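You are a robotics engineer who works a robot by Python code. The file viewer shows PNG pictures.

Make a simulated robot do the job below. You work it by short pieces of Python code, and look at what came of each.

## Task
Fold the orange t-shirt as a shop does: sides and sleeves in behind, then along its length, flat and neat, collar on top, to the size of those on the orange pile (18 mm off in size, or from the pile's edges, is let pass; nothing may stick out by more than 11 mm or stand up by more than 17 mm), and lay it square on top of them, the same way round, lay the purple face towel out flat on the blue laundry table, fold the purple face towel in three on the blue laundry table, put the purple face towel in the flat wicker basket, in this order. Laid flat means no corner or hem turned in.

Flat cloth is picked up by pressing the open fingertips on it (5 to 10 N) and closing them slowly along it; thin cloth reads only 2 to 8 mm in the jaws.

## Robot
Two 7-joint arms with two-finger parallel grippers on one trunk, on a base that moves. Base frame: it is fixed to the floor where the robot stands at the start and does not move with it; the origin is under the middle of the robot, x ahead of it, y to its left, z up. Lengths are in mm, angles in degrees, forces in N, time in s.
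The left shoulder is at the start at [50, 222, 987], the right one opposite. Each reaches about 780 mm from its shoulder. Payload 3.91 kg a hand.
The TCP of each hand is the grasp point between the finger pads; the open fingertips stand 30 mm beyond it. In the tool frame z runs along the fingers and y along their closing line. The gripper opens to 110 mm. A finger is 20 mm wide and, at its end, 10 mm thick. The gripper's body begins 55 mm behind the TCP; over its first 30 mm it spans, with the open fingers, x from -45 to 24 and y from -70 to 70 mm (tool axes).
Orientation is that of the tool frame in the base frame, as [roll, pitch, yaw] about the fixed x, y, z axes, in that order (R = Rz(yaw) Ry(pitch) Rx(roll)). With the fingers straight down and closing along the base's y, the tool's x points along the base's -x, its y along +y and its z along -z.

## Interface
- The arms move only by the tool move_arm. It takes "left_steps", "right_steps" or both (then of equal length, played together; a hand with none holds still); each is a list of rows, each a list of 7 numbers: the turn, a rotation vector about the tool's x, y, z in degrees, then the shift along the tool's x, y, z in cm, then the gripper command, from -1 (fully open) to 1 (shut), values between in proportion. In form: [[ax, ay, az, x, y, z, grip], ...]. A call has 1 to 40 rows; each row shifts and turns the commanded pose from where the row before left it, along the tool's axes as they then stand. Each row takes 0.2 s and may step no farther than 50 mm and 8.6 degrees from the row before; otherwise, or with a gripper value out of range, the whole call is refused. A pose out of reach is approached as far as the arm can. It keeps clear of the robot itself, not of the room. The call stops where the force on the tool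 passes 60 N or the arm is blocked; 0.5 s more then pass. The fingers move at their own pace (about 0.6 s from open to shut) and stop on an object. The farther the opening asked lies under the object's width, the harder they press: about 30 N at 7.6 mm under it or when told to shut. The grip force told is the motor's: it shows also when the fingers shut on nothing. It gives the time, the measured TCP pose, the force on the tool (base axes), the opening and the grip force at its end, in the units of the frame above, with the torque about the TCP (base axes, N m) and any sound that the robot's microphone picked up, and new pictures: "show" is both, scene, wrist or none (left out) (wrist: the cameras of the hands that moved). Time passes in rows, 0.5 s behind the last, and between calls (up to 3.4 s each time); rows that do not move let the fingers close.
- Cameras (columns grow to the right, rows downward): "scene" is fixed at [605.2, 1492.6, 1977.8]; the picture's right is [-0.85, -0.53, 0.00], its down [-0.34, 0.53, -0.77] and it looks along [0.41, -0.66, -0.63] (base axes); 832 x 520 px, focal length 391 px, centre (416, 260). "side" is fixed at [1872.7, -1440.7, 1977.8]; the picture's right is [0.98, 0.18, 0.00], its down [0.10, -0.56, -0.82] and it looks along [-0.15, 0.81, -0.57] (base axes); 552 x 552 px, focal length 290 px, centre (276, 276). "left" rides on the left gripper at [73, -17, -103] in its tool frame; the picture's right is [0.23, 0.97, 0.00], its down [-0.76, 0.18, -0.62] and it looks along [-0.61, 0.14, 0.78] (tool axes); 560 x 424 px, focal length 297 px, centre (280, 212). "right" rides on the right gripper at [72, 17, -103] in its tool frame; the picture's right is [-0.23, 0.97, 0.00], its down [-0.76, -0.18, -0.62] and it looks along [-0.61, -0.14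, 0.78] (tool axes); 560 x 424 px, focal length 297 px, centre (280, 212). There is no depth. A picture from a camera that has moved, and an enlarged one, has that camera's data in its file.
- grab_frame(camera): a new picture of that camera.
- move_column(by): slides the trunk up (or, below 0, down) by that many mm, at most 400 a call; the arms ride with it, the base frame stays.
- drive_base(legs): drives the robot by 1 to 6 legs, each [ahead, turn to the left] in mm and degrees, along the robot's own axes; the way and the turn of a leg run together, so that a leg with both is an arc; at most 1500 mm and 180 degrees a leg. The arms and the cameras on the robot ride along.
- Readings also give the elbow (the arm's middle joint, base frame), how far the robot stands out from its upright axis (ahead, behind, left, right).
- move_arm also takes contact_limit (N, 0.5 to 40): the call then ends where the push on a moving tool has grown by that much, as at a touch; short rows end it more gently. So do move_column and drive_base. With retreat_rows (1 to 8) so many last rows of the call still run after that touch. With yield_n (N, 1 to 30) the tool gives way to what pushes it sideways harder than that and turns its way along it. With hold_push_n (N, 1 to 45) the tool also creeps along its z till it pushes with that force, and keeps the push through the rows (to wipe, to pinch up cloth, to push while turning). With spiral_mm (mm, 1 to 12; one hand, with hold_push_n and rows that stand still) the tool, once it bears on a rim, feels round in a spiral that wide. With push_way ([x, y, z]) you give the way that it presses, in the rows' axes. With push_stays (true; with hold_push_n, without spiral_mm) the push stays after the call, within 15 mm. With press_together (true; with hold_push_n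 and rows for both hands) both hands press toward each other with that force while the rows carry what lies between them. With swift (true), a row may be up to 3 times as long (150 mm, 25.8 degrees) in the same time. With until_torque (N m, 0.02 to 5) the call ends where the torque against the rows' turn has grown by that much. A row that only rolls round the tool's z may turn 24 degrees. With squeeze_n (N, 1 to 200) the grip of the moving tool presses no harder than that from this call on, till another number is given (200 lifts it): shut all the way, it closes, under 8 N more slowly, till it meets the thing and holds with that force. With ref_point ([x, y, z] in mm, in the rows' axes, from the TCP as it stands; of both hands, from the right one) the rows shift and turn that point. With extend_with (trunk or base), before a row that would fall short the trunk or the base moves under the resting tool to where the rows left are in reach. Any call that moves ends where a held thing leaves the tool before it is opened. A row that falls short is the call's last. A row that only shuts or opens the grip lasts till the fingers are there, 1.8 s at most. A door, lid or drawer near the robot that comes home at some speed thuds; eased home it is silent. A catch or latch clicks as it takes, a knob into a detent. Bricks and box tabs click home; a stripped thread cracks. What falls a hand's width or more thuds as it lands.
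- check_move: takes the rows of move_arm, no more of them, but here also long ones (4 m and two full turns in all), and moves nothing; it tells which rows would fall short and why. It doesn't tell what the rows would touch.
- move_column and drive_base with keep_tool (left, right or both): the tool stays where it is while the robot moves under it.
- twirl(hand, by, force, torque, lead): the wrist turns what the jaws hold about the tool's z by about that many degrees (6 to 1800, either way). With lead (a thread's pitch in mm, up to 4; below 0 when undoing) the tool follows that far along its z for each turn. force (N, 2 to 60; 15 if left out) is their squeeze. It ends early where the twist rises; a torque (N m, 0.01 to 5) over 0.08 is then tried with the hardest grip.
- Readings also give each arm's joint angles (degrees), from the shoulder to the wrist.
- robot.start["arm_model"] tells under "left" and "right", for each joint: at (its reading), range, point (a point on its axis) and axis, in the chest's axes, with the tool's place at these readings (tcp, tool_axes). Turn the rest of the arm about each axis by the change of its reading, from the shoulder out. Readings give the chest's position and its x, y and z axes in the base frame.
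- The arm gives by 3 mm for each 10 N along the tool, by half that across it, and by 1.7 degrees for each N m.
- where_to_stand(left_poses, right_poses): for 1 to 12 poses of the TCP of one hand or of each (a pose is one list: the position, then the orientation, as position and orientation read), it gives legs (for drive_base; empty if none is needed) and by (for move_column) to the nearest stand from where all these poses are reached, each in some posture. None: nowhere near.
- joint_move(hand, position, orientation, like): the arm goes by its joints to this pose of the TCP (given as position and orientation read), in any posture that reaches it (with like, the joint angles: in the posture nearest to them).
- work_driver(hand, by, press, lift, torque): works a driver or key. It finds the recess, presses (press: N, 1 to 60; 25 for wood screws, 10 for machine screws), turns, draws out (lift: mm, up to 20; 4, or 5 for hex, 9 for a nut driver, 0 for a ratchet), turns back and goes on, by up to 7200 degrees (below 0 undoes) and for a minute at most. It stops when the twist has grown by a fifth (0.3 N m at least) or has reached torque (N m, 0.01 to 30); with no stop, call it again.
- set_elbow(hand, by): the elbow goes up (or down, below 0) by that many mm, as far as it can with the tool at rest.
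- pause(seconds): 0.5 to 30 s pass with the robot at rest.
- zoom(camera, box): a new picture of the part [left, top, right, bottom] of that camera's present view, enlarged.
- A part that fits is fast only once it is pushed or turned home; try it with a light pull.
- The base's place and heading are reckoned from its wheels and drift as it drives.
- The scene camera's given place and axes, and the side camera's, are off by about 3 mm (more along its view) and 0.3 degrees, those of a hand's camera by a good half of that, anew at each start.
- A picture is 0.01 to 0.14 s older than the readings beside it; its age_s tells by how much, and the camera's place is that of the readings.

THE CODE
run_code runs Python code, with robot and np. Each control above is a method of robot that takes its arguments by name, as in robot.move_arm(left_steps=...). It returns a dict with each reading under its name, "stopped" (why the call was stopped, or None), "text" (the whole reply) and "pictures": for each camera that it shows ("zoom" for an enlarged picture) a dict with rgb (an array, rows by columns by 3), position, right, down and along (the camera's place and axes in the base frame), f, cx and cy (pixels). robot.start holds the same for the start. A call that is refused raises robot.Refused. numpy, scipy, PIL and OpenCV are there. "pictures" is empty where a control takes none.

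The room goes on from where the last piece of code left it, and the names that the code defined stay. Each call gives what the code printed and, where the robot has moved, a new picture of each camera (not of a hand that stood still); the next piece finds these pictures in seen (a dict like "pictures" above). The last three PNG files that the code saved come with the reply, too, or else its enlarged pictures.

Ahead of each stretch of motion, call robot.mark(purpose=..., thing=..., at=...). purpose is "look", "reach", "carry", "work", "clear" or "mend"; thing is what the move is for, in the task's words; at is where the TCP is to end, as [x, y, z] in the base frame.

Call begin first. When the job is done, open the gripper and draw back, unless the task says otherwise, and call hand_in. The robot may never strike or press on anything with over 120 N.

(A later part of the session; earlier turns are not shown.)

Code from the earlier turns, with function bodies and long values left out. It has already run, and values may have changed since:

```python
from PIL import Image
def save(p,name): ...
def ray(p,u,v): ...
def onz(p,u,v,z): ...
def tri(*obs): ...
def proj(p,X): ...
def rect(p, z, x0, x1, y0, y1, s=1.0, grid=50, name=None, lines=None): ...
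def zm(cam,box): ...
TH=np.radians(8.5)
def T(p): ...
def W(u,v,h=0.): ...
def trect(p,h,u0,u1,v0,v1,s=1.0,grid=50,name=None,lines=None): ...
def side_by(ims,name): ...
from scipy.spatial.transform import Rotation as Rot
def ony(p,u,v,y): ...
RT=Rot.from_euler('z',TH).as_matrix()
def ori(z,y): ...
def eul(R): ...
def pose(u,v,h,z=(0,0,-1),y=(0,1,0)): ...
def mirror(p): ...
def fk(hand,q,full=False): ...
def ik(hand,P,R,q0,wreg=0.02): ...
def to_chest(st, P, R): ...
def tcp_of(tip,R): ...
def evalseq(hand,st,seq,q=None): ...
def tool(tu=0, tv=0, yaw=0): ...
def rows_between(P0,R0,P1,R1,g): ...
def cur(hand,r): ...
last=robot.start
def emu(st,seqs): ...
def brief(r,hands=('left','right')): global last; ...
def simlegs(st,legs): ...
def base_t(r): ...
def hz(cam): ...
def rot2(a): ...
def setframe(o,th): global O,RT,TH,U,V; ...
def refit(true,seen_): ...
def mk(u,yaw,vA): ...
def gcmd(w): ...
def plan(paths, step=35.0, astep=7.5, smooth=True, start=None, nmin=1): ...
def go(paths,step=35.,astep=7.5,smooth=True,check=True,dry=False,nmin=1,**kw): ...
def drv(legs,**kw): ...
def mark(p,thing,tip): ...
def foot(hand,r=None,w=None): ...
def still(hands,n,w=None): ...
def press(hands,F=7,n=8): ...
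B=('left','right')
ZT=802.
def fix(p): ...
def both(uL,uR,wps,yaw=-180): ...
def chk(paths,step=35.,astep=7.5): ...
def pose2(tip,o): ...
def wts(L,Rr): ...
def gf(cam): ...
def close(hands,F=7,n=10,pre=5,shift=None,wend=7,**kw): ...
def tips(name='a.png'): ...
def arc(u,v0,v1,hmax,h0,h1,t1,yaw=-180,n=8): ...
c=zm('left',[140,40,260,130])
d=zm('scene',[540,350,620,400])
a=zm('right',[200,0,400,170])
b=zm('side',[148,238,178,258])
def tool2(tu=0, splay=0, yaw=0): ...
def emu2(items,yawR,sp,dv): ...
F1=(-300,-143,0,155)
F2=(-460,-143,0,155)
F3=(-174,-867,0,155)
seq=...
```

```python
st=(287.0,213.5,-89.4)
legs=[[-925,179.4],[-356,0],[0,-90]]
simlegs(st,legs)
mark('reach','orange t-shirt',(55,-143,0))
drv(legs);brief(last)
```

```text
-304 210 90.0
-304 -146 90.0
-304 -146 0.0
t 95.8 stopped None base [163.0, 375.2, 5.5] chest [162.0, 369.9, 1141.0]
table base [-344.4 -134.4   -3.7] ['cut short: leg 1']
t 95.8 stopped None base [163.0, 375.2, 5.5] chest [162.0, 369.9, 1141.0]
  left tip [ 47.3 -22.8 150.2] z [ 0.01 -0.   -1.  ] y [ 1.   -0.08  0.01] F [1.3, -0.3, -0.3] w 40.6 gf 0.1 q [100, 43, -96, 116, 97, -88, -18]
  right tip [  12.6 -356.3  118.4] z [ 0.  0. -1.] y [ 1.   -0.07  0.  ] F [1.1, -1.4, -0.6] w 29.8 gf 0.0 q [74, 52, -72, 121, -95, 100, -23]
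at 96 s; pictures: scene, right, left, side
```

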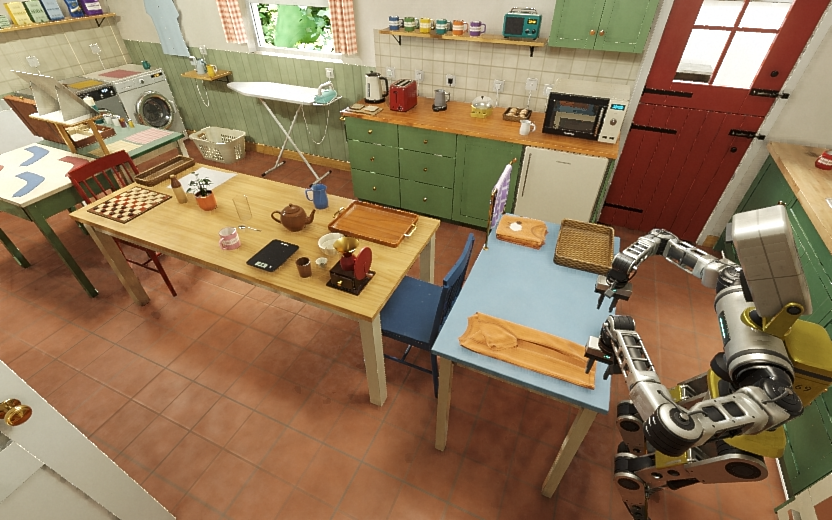

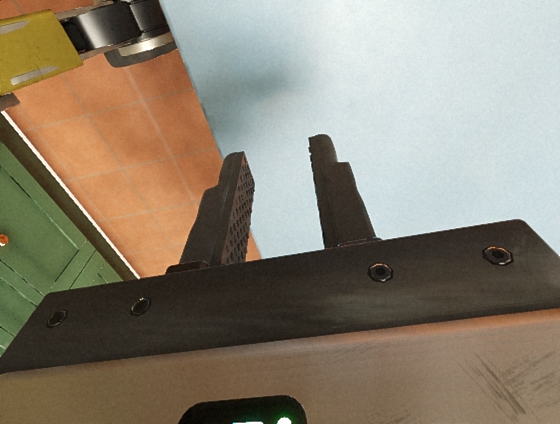

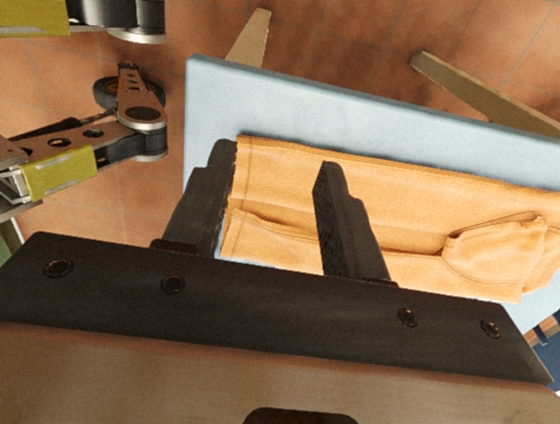

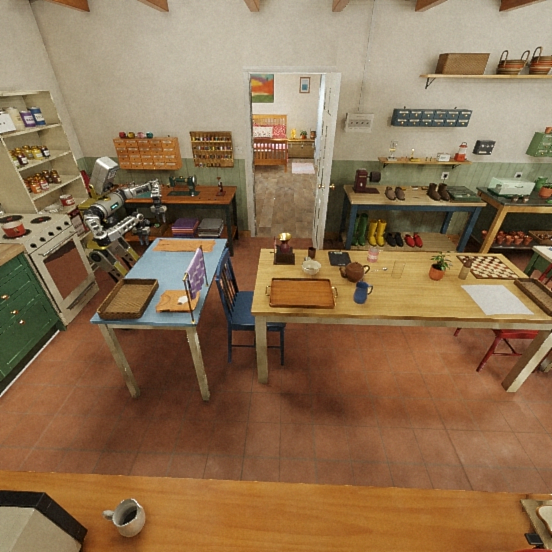

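```python
L=gf('left');Rr=gf('right')
side_by([trect(L,0,-60,560,-260,60,1.3),trect(Rr,0,-60,200,-500,-220,1.3)],'a.png')
for p,pts in[(L,[(188,56),(186,130),(185,205),(300,80),(450,111),(555,133)]),(Rr,[(161,3),(200,100),(258,250)])]:
    print([T(onz(p,*q,ZT))[:2].tolist() for q in pts])
sc=zm('scene',[440,295,620,407]);save(sc,'b.png')
```

```text
[[-33.0, -15.5], [-37.8, -83.5], [-43.5, -179.6], [65.7, -20.5], [213.7, -26.9], [330.2, -32.3]]
[[-49.1, -274.7], [-53.4, -342.4], [-67.5, -523.0]]
at 96 s; pictures: a.png, b.png
```

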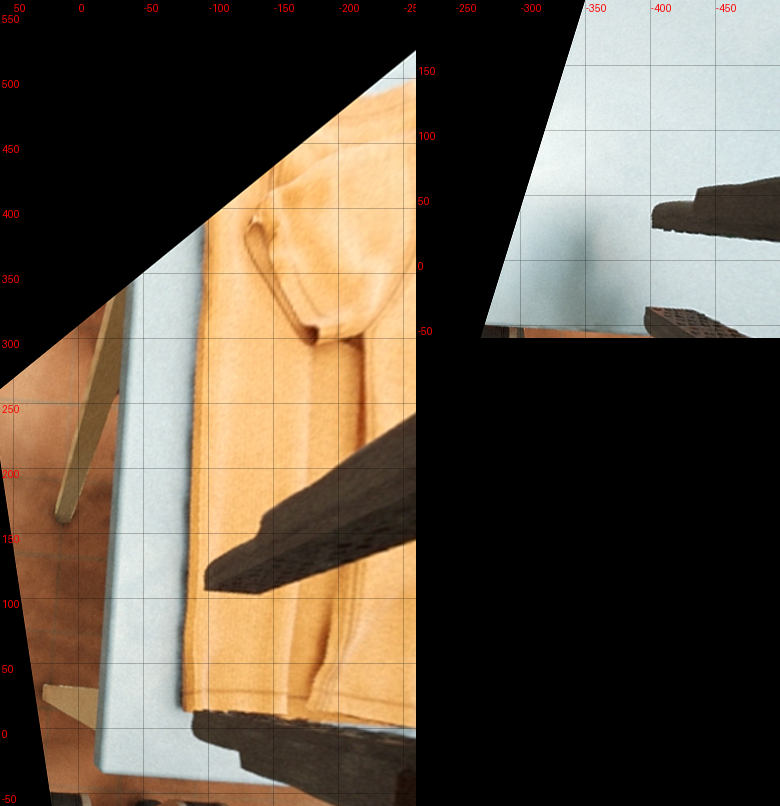

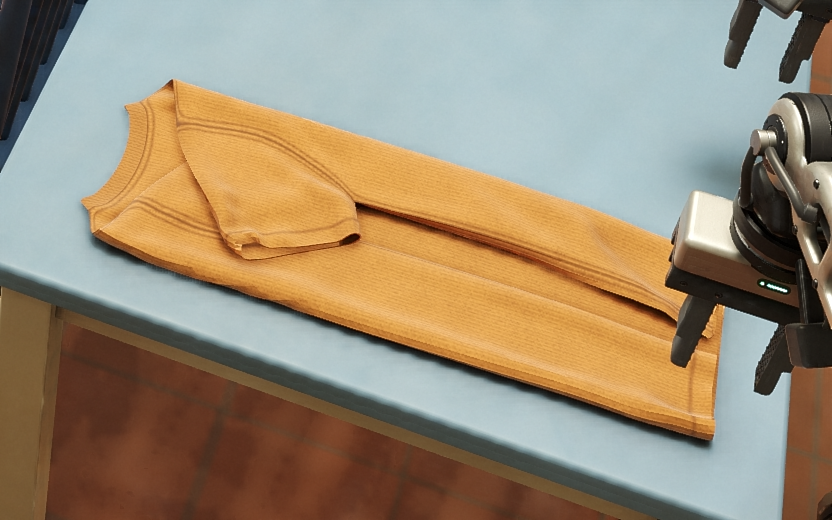

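```python
def reframe(true_pt,seen_pt,dth):
    w=W(*seen_pt)[:2];th=TH+np.radians(dth)
    setframe(w-rot2(th)@np.array(true_pt,float),th)
reframe((2,-6),(-34,-19),-3.35)
print(base_t(last));brief(last)
side_by([trect(L,5,-30,560,-280,30,1.3),trect(fix(sc),8,-30,600,-280,30,1.3)],'a.png')
Rw=tool2(0,0,90);Pw=tcp_of((60,-260,130),Rw)
ch=np.array(last['chest axes']).T;cp=np.array(last['chest position'])
q,e=ik('right',ch.T@(Pw-cp),ch.T@Rw,np.array([95,43,-96,116,97,-88,-18.]));print(q.round(),e)
qs=np.array(last['right_joint angles'])
for s in np.linspace(0,1,9):
    P,R=fk('right',qs+(q-qs)*s);print(T(cp+ch@(P+30*R[:,2])),(RT.T@ch@R[:,2]).round(2))
```

```text
(np.float64(-301.1), np.float64(-139.4), np.float64(-0.35272209257477005))
t 95.8 stopped None base [163.0, 375.2, 5.5] chest [162.0, 369.9, 1141.0]
  left tip [ 83.4  -5.1 150.2] z [ 0.01 -0.   -1.  ] y [ 1.   -0.02  0.01] F [1.3, -0.3, -0.3] w 40.6 gf 0.1 q [100, 43, -96, 116, 97, -88, -18]
  right tip [  68.3 -340.   118.4] z [ 0.  0. -1.] y [ 1.   -0.01  0.  ] F [1.1, -1.4, -0.6] w 29.8 gf 0.0 q [74, 52, -72, 121, -95, 100, -23]
[ 97.  39. -95. 119.  94. -87. -11.] 0.0013730466203678467
[  68.  -339.8  118.4] [-0.  0. -1.]
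[  21.4 -223.   153.5] [-0.21  0.48 -0.85]
[ 1.000e-01 -1.371e+02  2.372e+02] [-0.31  0.82 -0.48]
[ 31.1 -91.4 323.5] [-0.16  0.98 -0.09]
[103.4 -80.9 362.8] [0.17 0.98 0.08]
[174.9 -97.1 332.1] [ 0.5   0.86 -0.07]
[ 198.7 -134.7  249.8] [ 0.62  0.65 -0.45]
[ 153.9 -190.8  165.2] [ 0.42  0.35 -0.84]
[  60. -260.  130.] [-0.  0. -1.]
at 96 s; pictures: a.png
```

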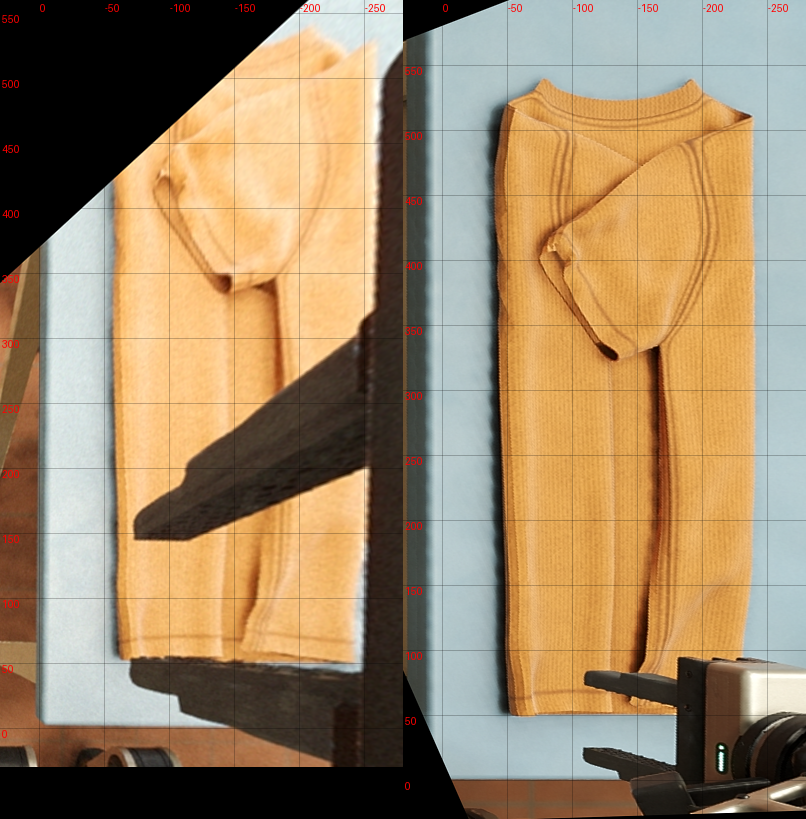

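```python
Rw=tool2(0,0,90);Pw=tcp_of((62,-310,125),Rw)
q,e=ik('right',ch.T@(Pw-cp),ch.T@Rw,np.array([85,48,-85,119,90,-92,-18.]));print(q.round(),e)
print([T(cp+ch@(lambda P,R:P+30*R[:,2])(*fk('right',qs+(q-qs)*s))).round().tolist() for s in (.375,.5,.625)])
r=robot.joint_move(hand='right',position=[float(a) for a in Pw],orientation=[float(a) for a in eul(Rw)],like=[float(a) for a in q]);brief(r)
YL,YR=-90,90
def two(u,vc,dv,h,tu,w,sp=0,du=0):
    return ((u+du,vc+dv,h),tool2(tu,-sp,YL),w),((u-du,vc-dv,h),tool2(tu,sp,YR),w)
def pair(items):
    a=[two(*i) for i in items];return dict(left=[x[0] for x in a],right=[x[1] for x in a])
r=go(pair([(60,-141,66,60,0,44)]),step=35)
L=gf('left');Rr=gf('right')
side_by([trect(L,5,-10,200,-280,0,2.4,lines=foot('left')),trect(Rr,5,-10,200,-280,0,2.4,lines=foot('right'))],'a.png')
```

```text
[ 86.  48. -85. 121.  89. -93. -18.] 0.0003359054316084638
[[52.0, -109.0, 329.0], [131.0, -116.0, 368.0], [203.0, -150.0, 334.0]]
t 101.1 stopped None base [163.0, 375.2, 5.5] chest [162.1, 369.8, 1141.9]
  left tip [ 83.5  -5.2 150.2] z [ 0.01 -0.   -1.  ] y [ 1.   -0.02  0.01] F [0.6, 0.1, -0.7] w 40.6 gf 0.0 q [100, 43, -96, 116, 97, -88, -18]
  right tip [  61.8 -310.3  125. ] z [-0. -0. -1.] y [-1.  0.  0.] F [3.0, -1.7, -3.5] w 29.8 gf 0.0 q [85, 48, -84, 121, 89, -94, -18]
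t 102.5 stopped None base [163.0, 375.2, 5.5] chest [162.0, 369.8, 1141.9]
  left tip [ 59.7 -75.2  59.5] z [-0.  0. -1.] y [ 1. -0. -0.] F [0.9, 0.0, -0.5] w 43.6 gf 0.0 q [89, 30, -101, 114, 85, -80, -5]
  right tip [  59.9 -206.2   59.9] z [ 0. -0. -1.] y [-1.  0. -0.] F [2.3, -3.9, -1.1] w 44.4 gf 0.0 q [78, 28, -89, 113, 78, -90, -6]
at 103 s; pictures: scene, right, left, side, a.png
```

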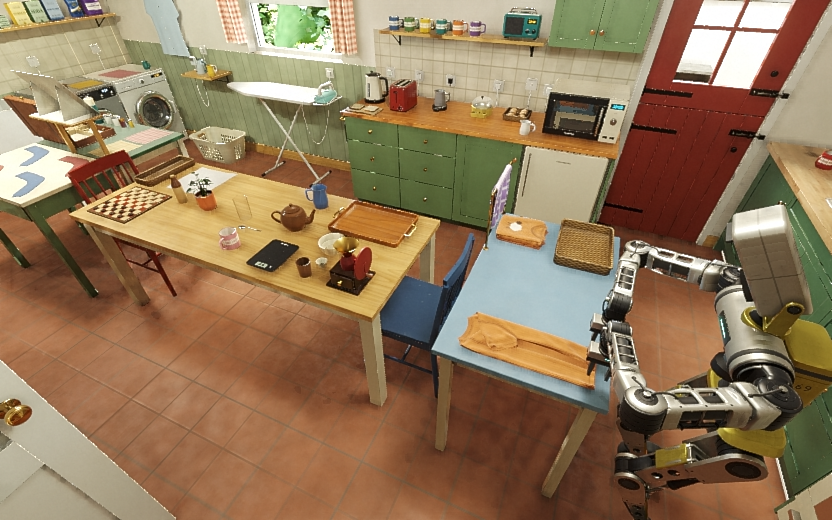

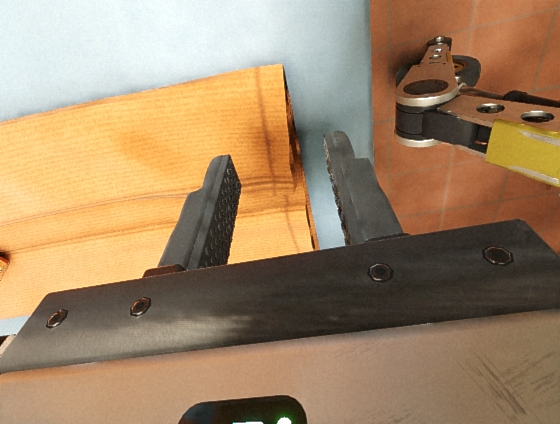

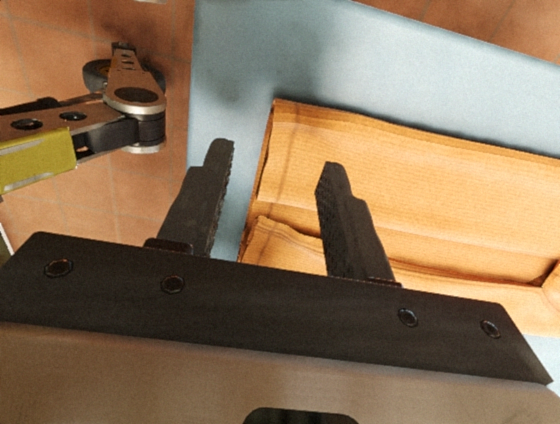

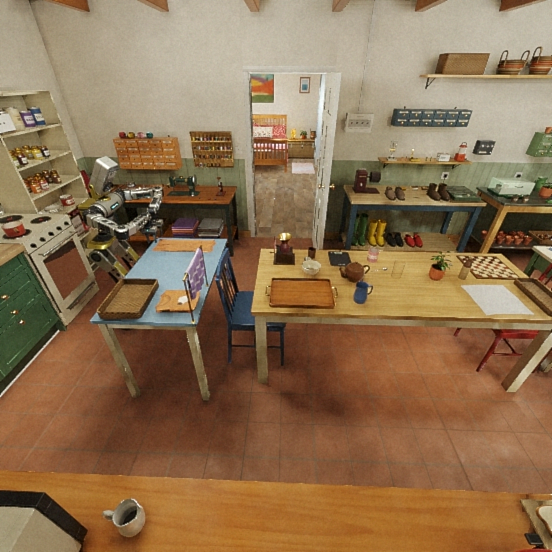

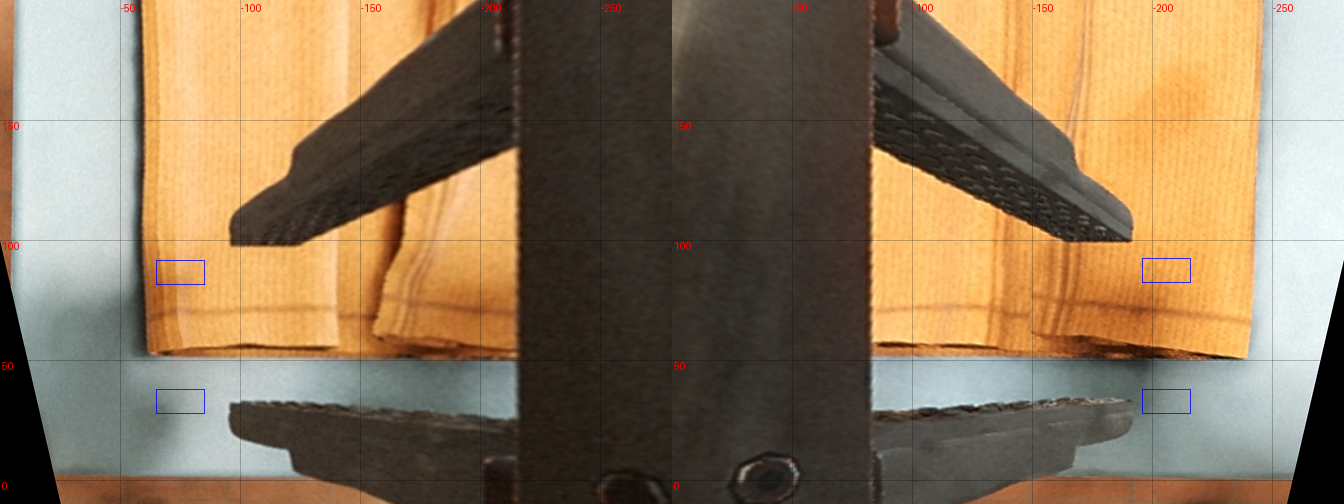

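```python
r=go(pair([(66,-150,64,25,0,44),(66,-150,64,7,0,44)]),step=18)
r=close(B,7,n=8,pre=5,wend=12,shift=dict(left=17,right=-17))
tips()
```

```text
t 103.7 stopped None base [163.0, 375.2, 5.5] chest [162.1, 369.8, 1141.1]
  left tip [ 66.  -85.9   6.9] z [ 0.  0. -1.] y [1.   0.01 0.  ] F [0.6, 0.5, -0.4] w 43.6 gf 0.1 q [84, 26, -106, 109, 79, -75, -4]
  right tip [  66.9 -214.6    6.8] z [ 0.  0. -1.] y [-1. -0. -0.] F [2.4, -0.5, -0.9] w 44.4 gf 0.0 q [73, 29, -93, 109, 72, -85, -9]
t 111.7 stopped None base [163.0, 375.2, 5.5] chest [160.9, 369.7, 1141.1]
  left tip [ 82.8 -86.4   1.8] z [ 0.01  0.   -1.  ] y [1.   0.   0.01] F [-0.4, 0.1, 7.2] w 4.0 gf 11.4 q [84, 25, -105, 105, 79, -74, -7]
  right tip [  82.8 -213.1    2.1] z [ 0.    0.01 -1.  ] y [-1. -0. -0.] F [-0.1, -4.0, 6.4] w 6.4 gf 12.5 q [73, 28, -92, 105, 72, -84, -12]
at 112 s; pictures: scene, right, left, side, a.png
```

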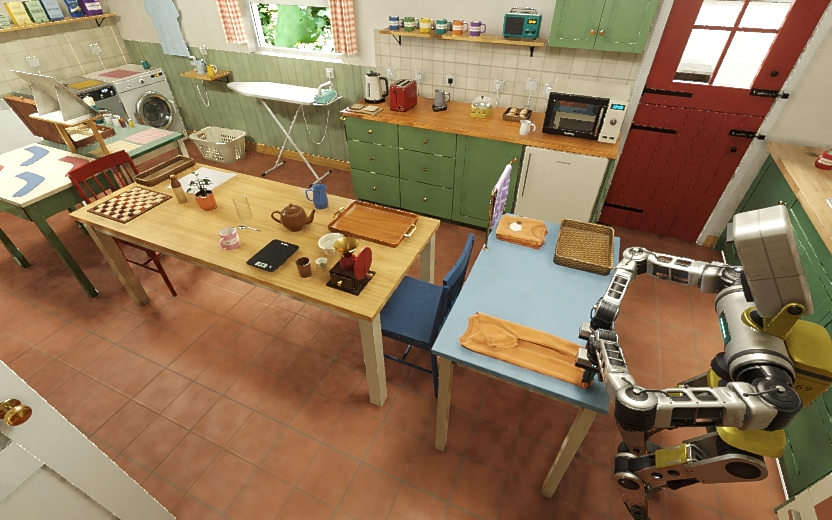

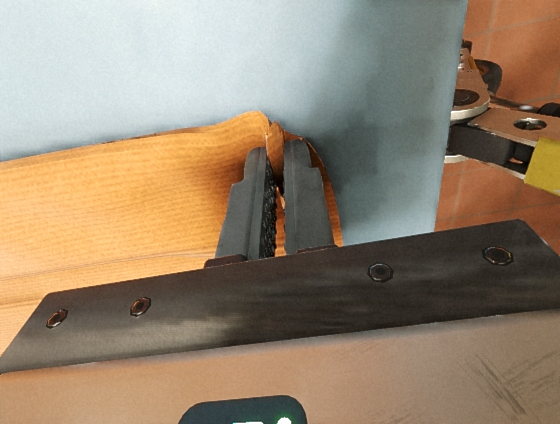

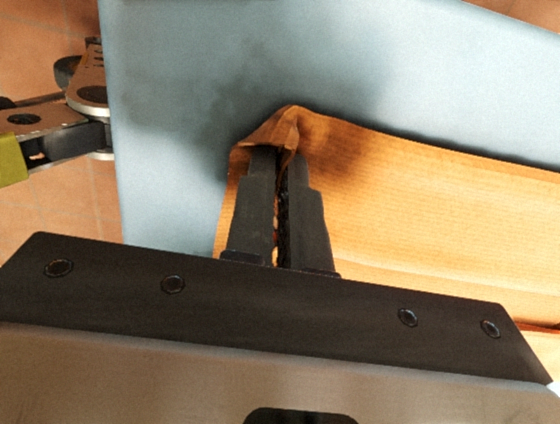

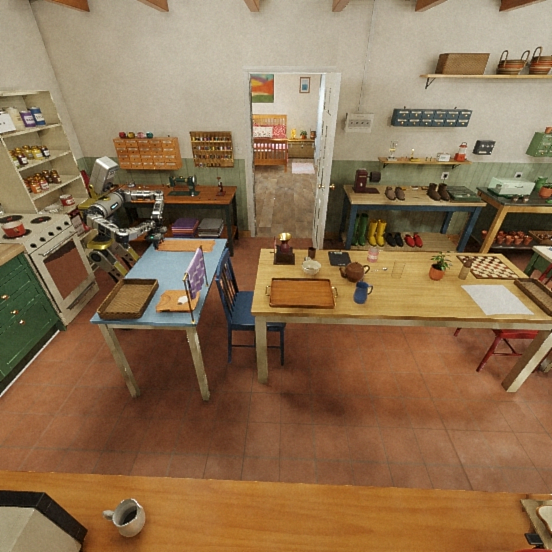

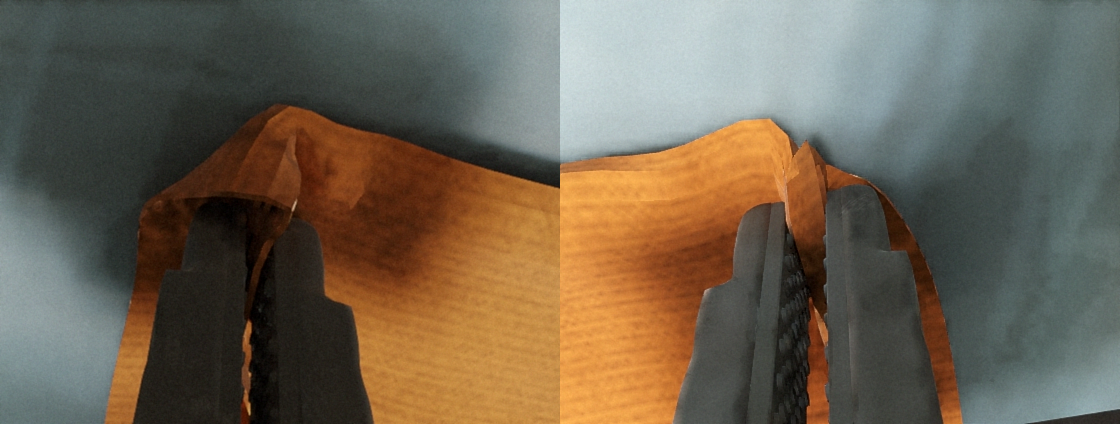

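```python
mark('work','orange t-shirt',(-30,-150,240))
r=go(pair([(70,-150,64,35,0,0),(45,-150,64,90,0,0)]),step=15)
tips();sc=zm('scene',[520,310,640,410]);save(sc,'b.png');sd=zm('side',[130,215,200,265]);save(sd,'c.png')
```

```text
t 113.6 stopped None base [163.0, 375.2, 5.5] chest [162.2, 369.7, 1141.0]
  left tip [ 45.5 -84.6  86.1] z [-0.01 -0.   -1.  ] y [ 1.   -0.   -0.01] F [0.8, 1.3, -1.1] w 3.6 gf 10.1 q [91, 29, -98, 117, 88, -83, -1]
  right tip [  45.8 -215.4   86.1] z [-0.   -0.01 -1.  ] y [-1.  0.  0.] F [2.6, -0.4, -1.1] w 5.0 gf 30.0 q [80, 30, -86, 117, 82, -94, -3]
at 114 s; pictures: scene, right, left, side, a.png, b.png, c.png
```

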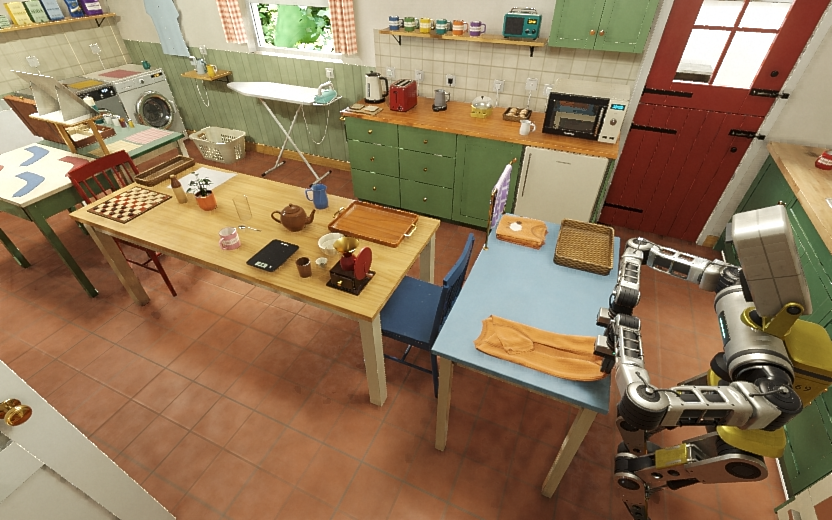

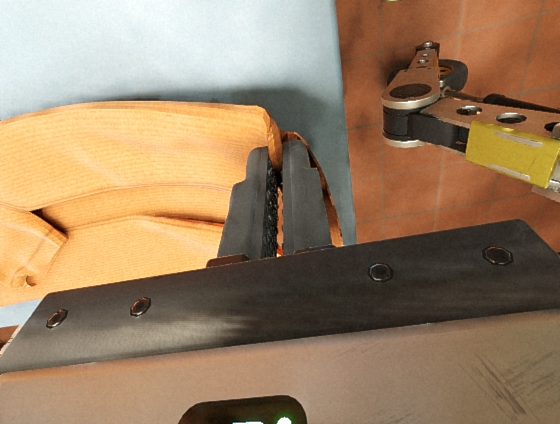

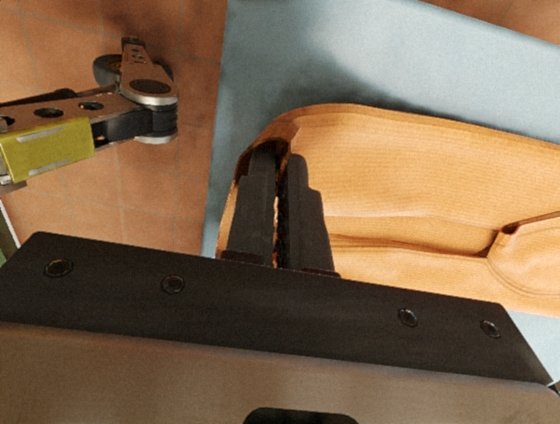

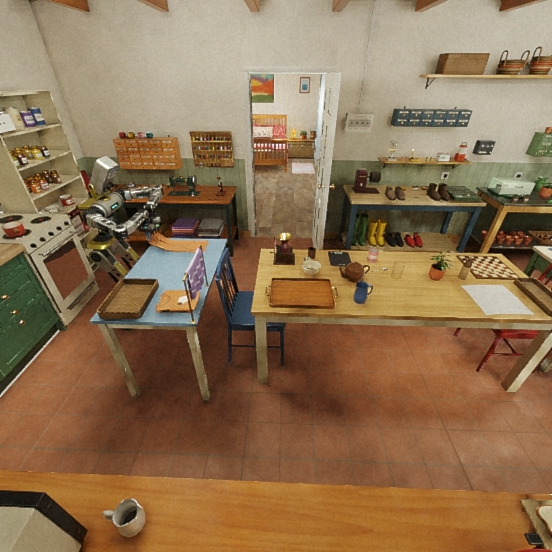

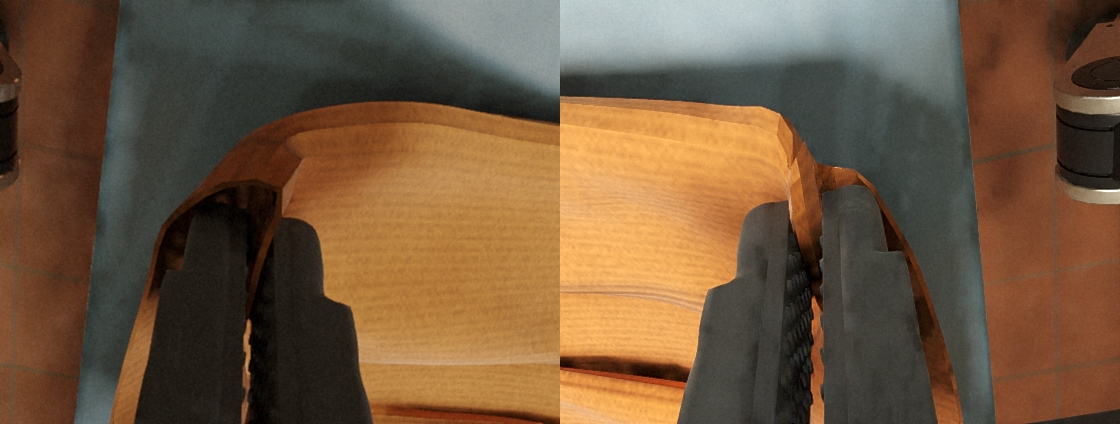

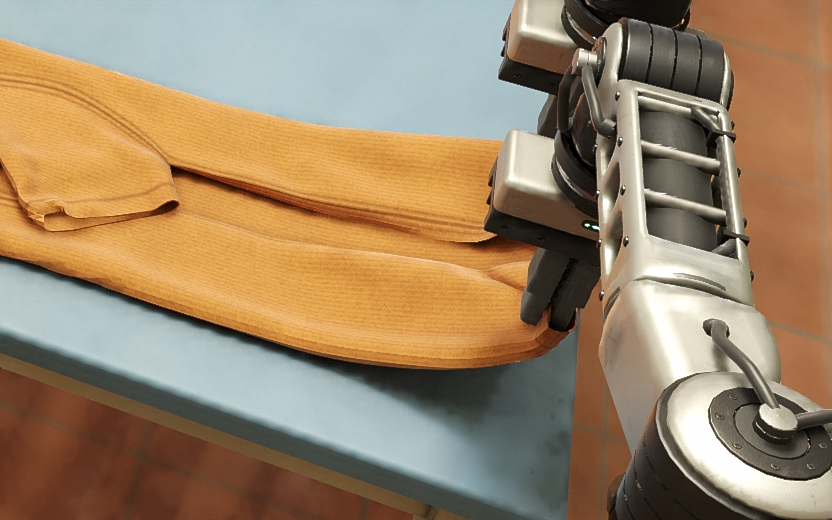

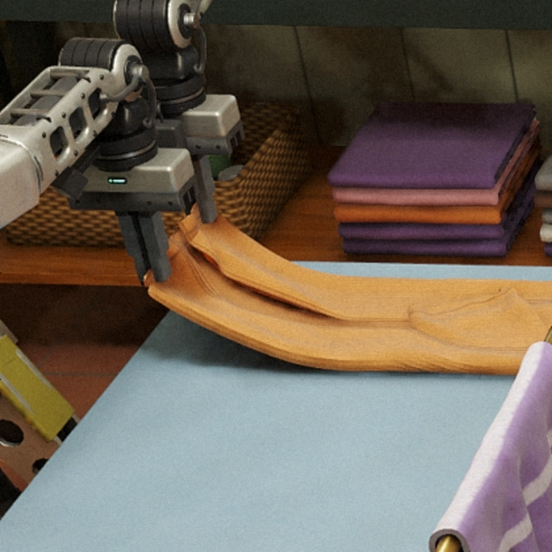

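```python
def topview(name='a.png',h=6,u0=-80,u1=600,v0=-320,v1=30,s=1.2,box=[440,290,640,415]):
    p=fix(zm('scene',box));return trect(p,h,u0,u1,v0,v1,s,name=name),p
I1,_=topview()
r=go(pair([(0,-150,64,165,5,0),(-42,-150,64,235,10,0)]),step=18)
I2,p=topview();side_by([I1,I2],'a.png');save(p,'b.png');sd=zm('side',[120,195,200,275]);save(sd,'c.png')
```

```text
t 116.1 stopped None base [163.0, 375.2, 5.5] chest [162.2, 369.6, 1141.0]
  left tip [-42.2 -87.  234.8] z [ 0.18 -0.   -0.98] y [ 0.98 -0.    0.18] F [0.9, -0.6, -0.4] w 3.6 gf 9.2 q [112, 26, -80, 135, 108, -93, 20]
  right tip [ -43.  -214.8  234.6] z [ 0.17  0.   -0.99] y [-0.99  0.   -0.17] F [0.4, 0.6, -1.5] w 5.0 gf 29.8 q [106, 27, -75, 136, 107, -98, 20]
at 117 s; pictures: scene, right, left, side, a.png, b.png, c.png
```

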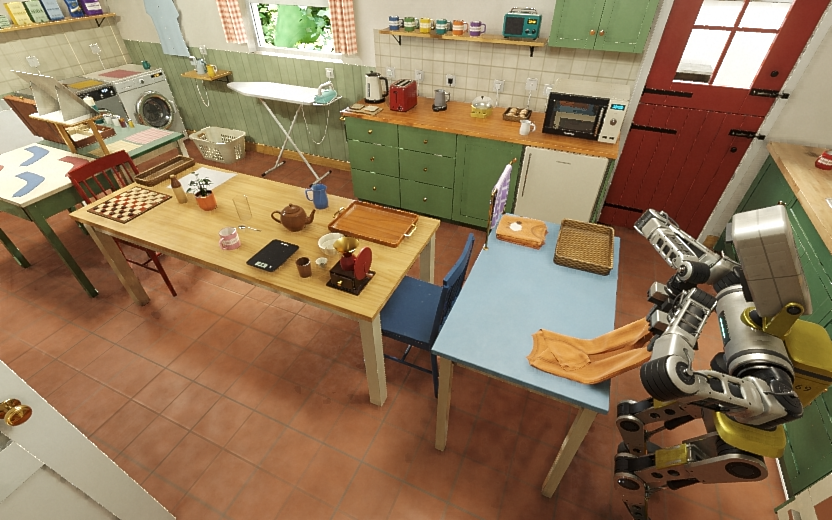

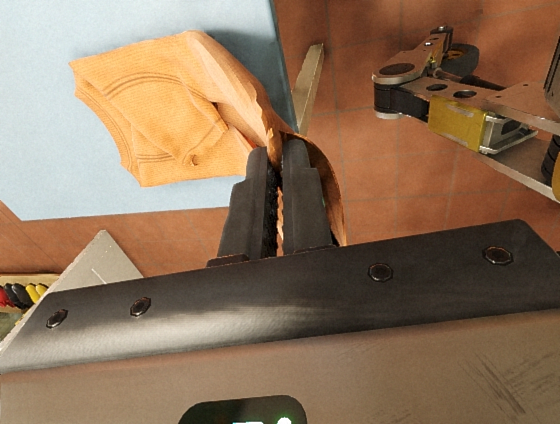

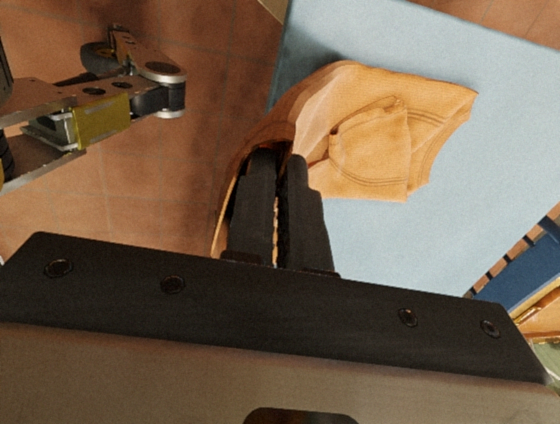

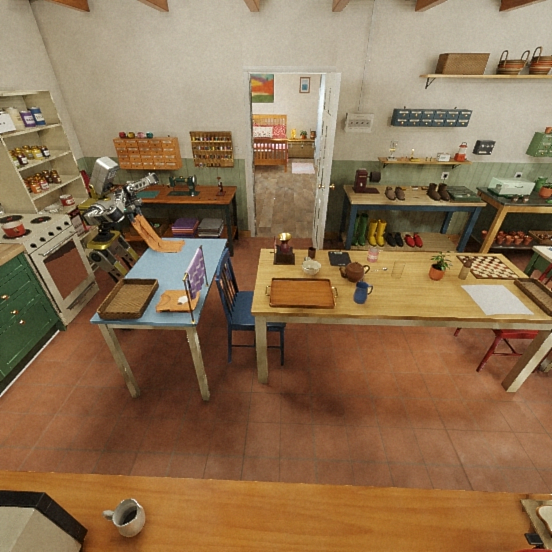

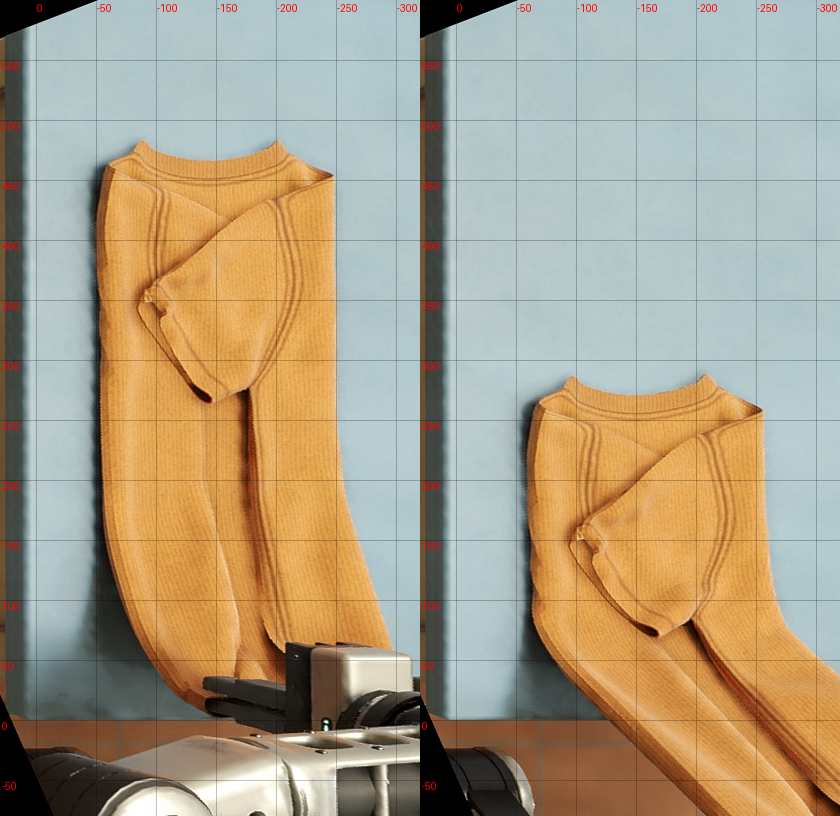

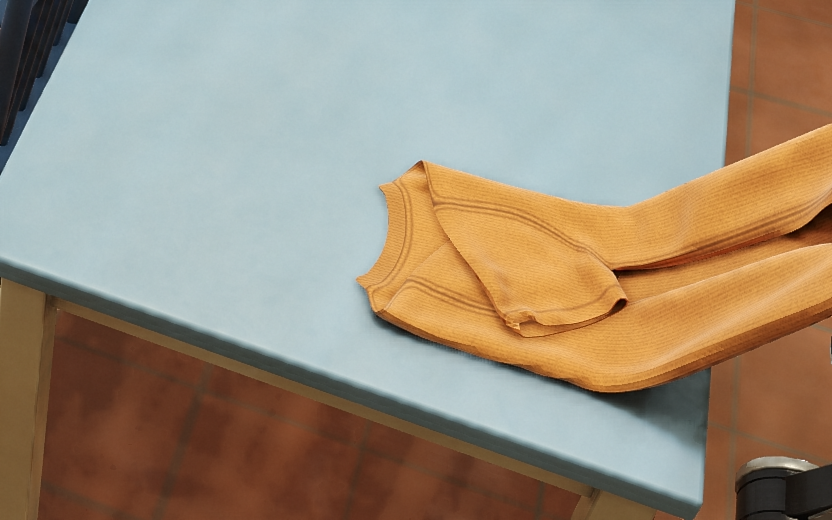

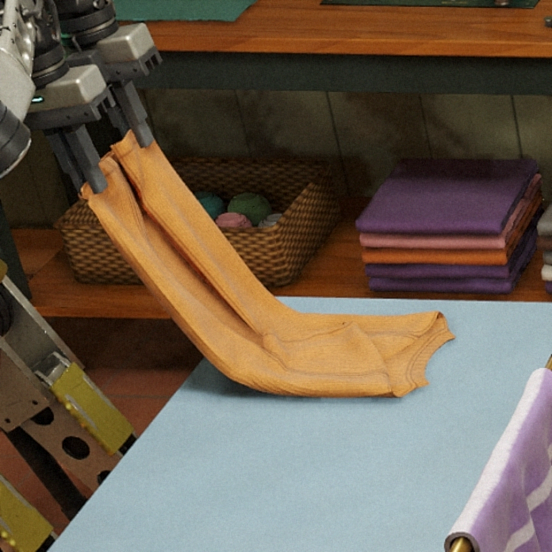

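```python
r=go(pair([(-58,-150,64,297,14,0)]),step=14)
I1,_=topview(u1=400)
r=go(pair([(-60,-150,64,245,12,0),(-42,-151,64,195,8,0),(30,-153,64,185,0,0),(100,-154,64,138,-10,0),(140,-155,64,75,-20,0)]),step=16)
I2,p=topview(u1=400);side_by([I1,I2],'a.png');p=zm('scene',[510,320,640,410]);save(p,'b.png');sd=zm('side',[130,215,200,265]);save(sd,'c.png')
```

```text
t 118.1 stopped None base [163.0, 375.2, 5.5] chest [161.9, 369.8, 1140.8]
  left tip [-58.5 -85.8 297.3] z [ 0.24  0.   -0.97] y [0.97 0.   0.24] F [1.3, -0.1, -0.7] w 3.6 gf 10.0 q [121, 25, -72, 132, 118, -98, 22]
  right tip [ -58.6 -213.5  296.9] z [ 0.24  0.   -0.97] y [-0.97  0.   -0.24] F [3.2, -0.7, -1.9] w 5.0 gf 30.3 q [118, 26, -70, 133, 118, -100, 21]
t 123.4 stopped None base [163.0, 375.2, 5.5] chest [161.9, 369.7, 1136.6]
  left tip [139.8 -91.   74.1] z [-0.34  0.   -0.94] y [ 0.94 -0.   -0.34] F [1.7, 0.0, -1.0] w 3.6 gf 9.8 q [87, 16, -96, 72, 106, -94, -34]
  right tip [ 141.9 -219.4   76.3] z [-0.33 -0.01 -0.94] y [-0.94 -0.    0.33] F [-0.6, -1.5, -1.1] w 4.8 gf 29.9 q [86, 18, -93, 73, 103, -96, -35]
at 124 s; pictures: scene, right, left, side, a.png, b.png, c.png
```

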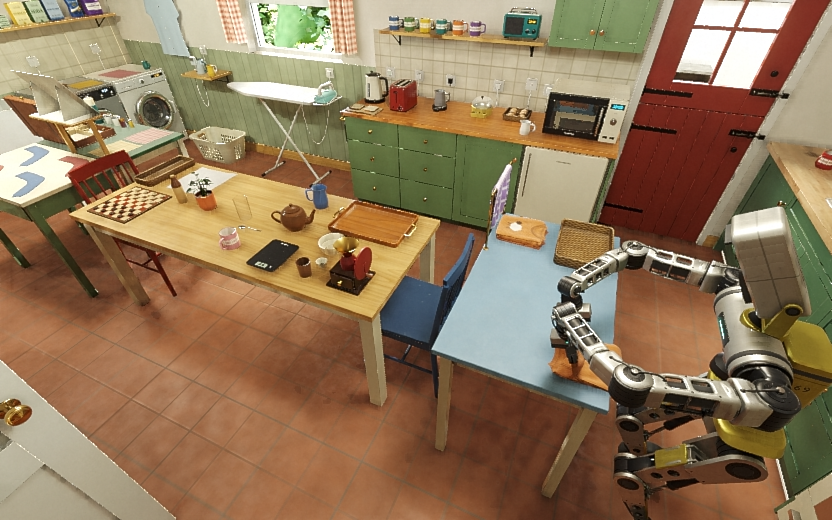

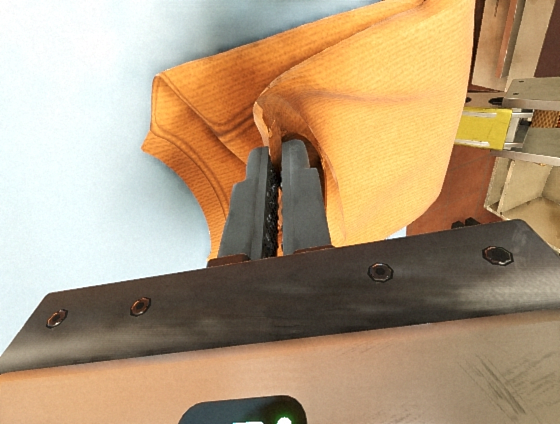

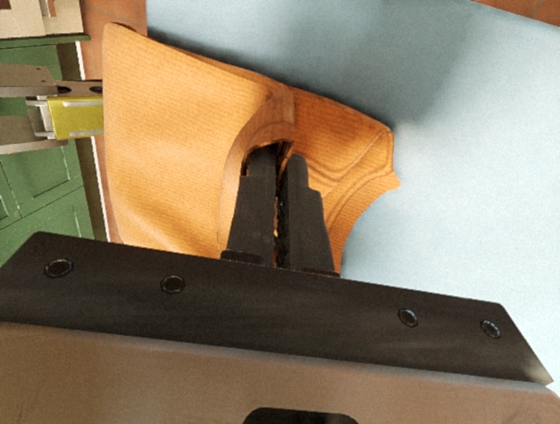

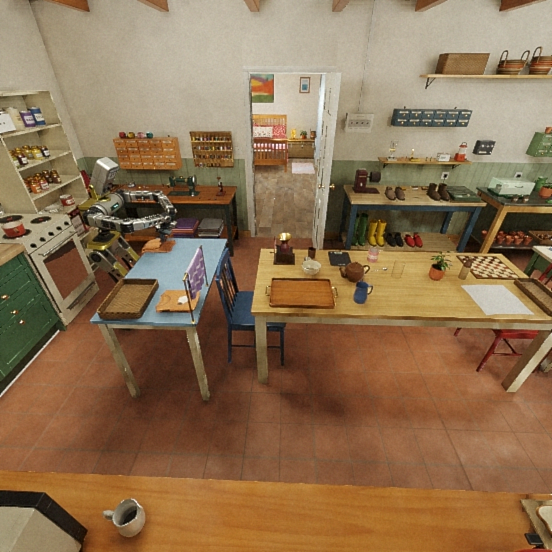

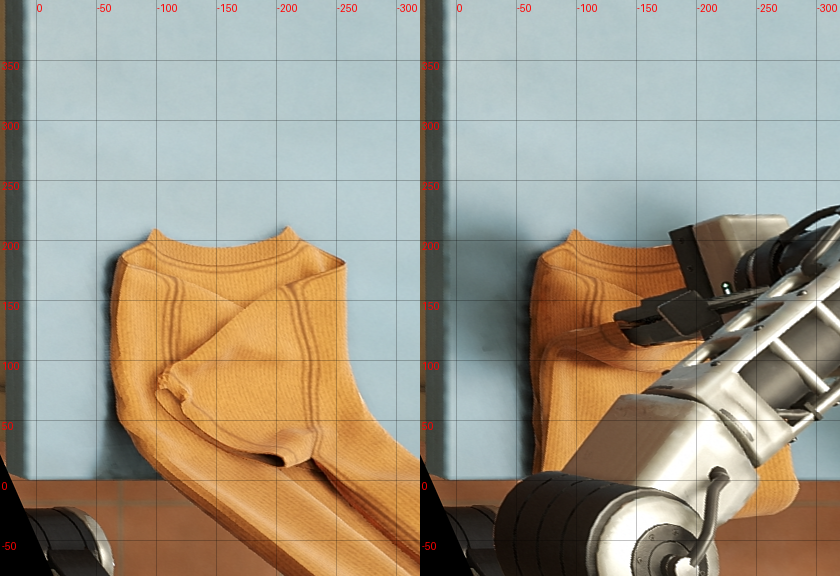

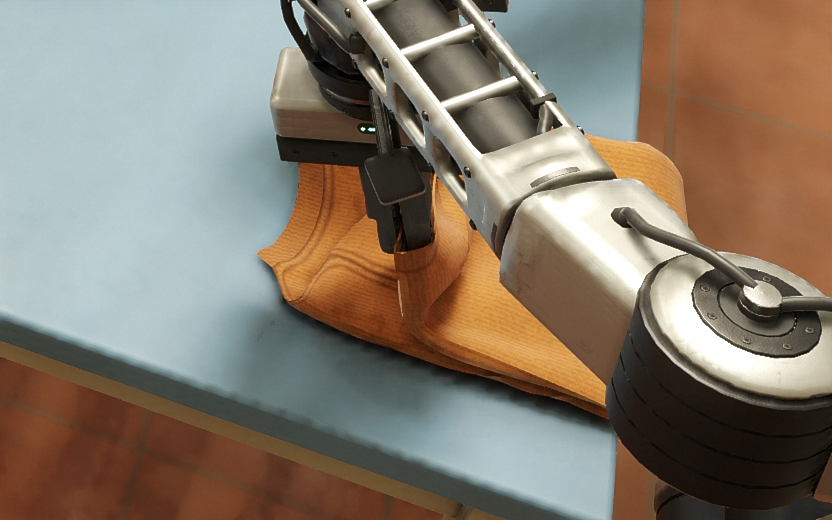

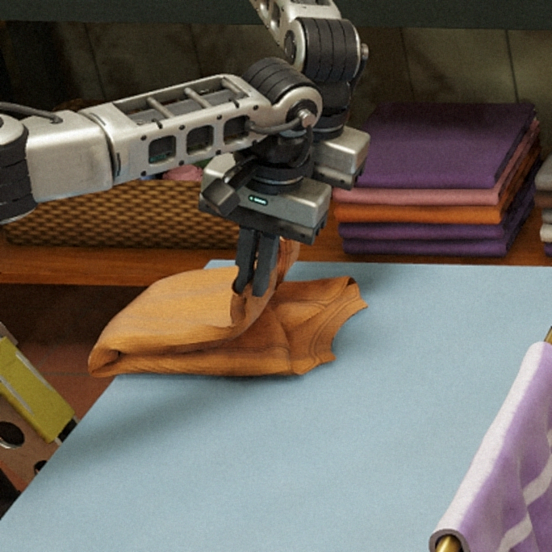

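```python
L=gf('left');Rr=gf('right')
side_by([trect(L,8,-70,240,-300,-20,2.4),trect(Rr,8,-70,240,-300,-20,2.4)],'a.png')
print('A',T(onz(L,392,128,ZT+10)),'tipA',T(onz(L,400,184,ZT+3)),'B',T(onz(Rr,155,75,ZT+10)),'tipB',T(onz(Rr,141,148,ZT+3)))
```

```text
A [188.8 -75.   10. ] tipA [ 211.4 -111.1    3. ] B [ 184.7 -264.6   10. ] tipB [ 213.  -226.3    3. ]
at 124 s; pictures: a.png
```

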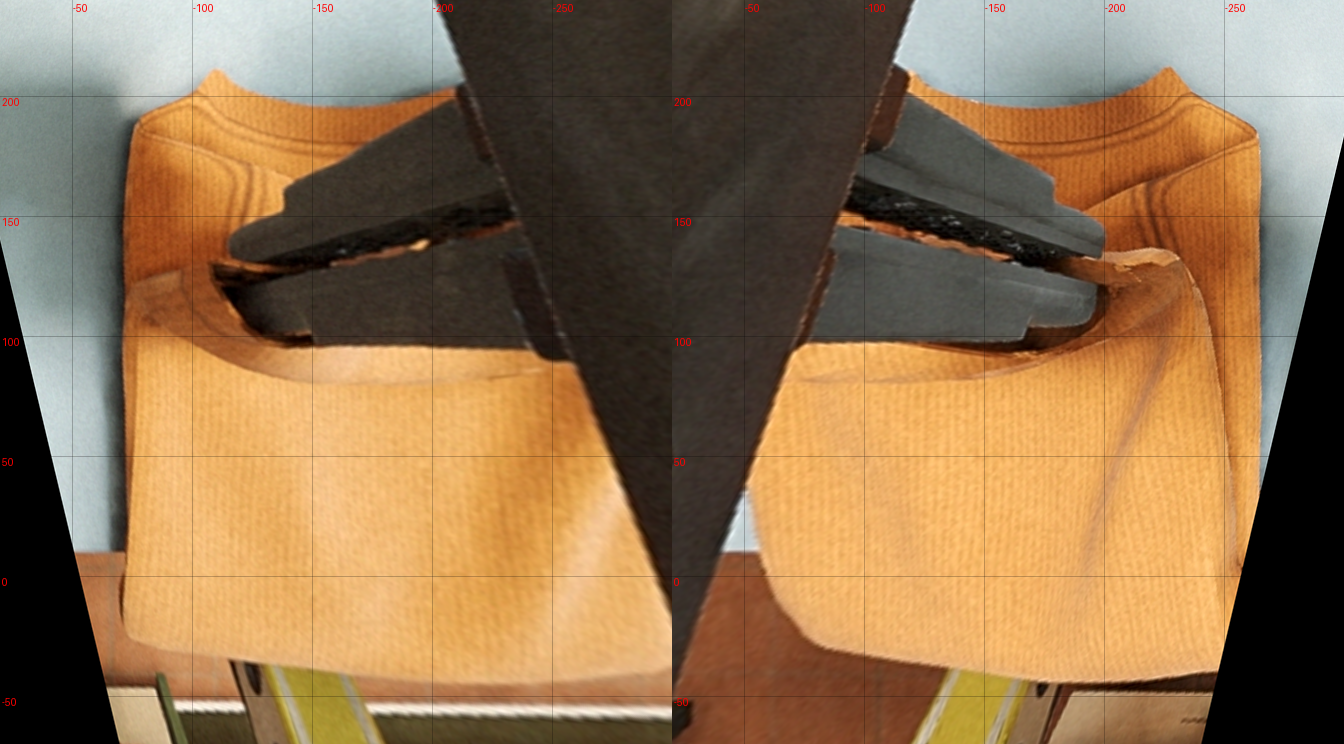

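```python
mark('work','orange t-shirt',(156,-168,22))
r=go(pair([(152,-164,64,48,-27,0),(157,-168.5,64,22,-34,0)]),step=12,astep=4)
L=gf('left');Rr=gf('right')
side_by([trect(L,14,-70,240,-300,-20,2.4),trect(Rr,14,-70,240,-300,-20,2.4)],'a.png')
p=zm('scene',[530,330,640,410]);save(p,'b.png');sd=zm('side',[140,225,185,262]);save(sd,'c.png')
```

```text
t 125.2 stopped None base [163.0, 375.2, 5.5] chest [161.9, 369.8, 1136.6]
  left tip [ 157.6 -104.2   22.3] z [-0.56 -0.01 -0.83] y [ 0.83 -0.   -0.56] F [0.2, -0.5, -0.1] w 3.6 gf 9.3 q [78, -3, -97, 30, 109, -105, -55]
  right tip [ 156.7 -231.6   22.6] z [-0.56  0.   -0.83] y [-0.83 -0.    0.56] F [0.0, -3.5, -1.1] w 4.6 gf 30.1 q [78, 5, -94, 39, 105, -105, -55]
at 126 s; pictures: scene, right, left, side, a.png, b.png, c.png
```

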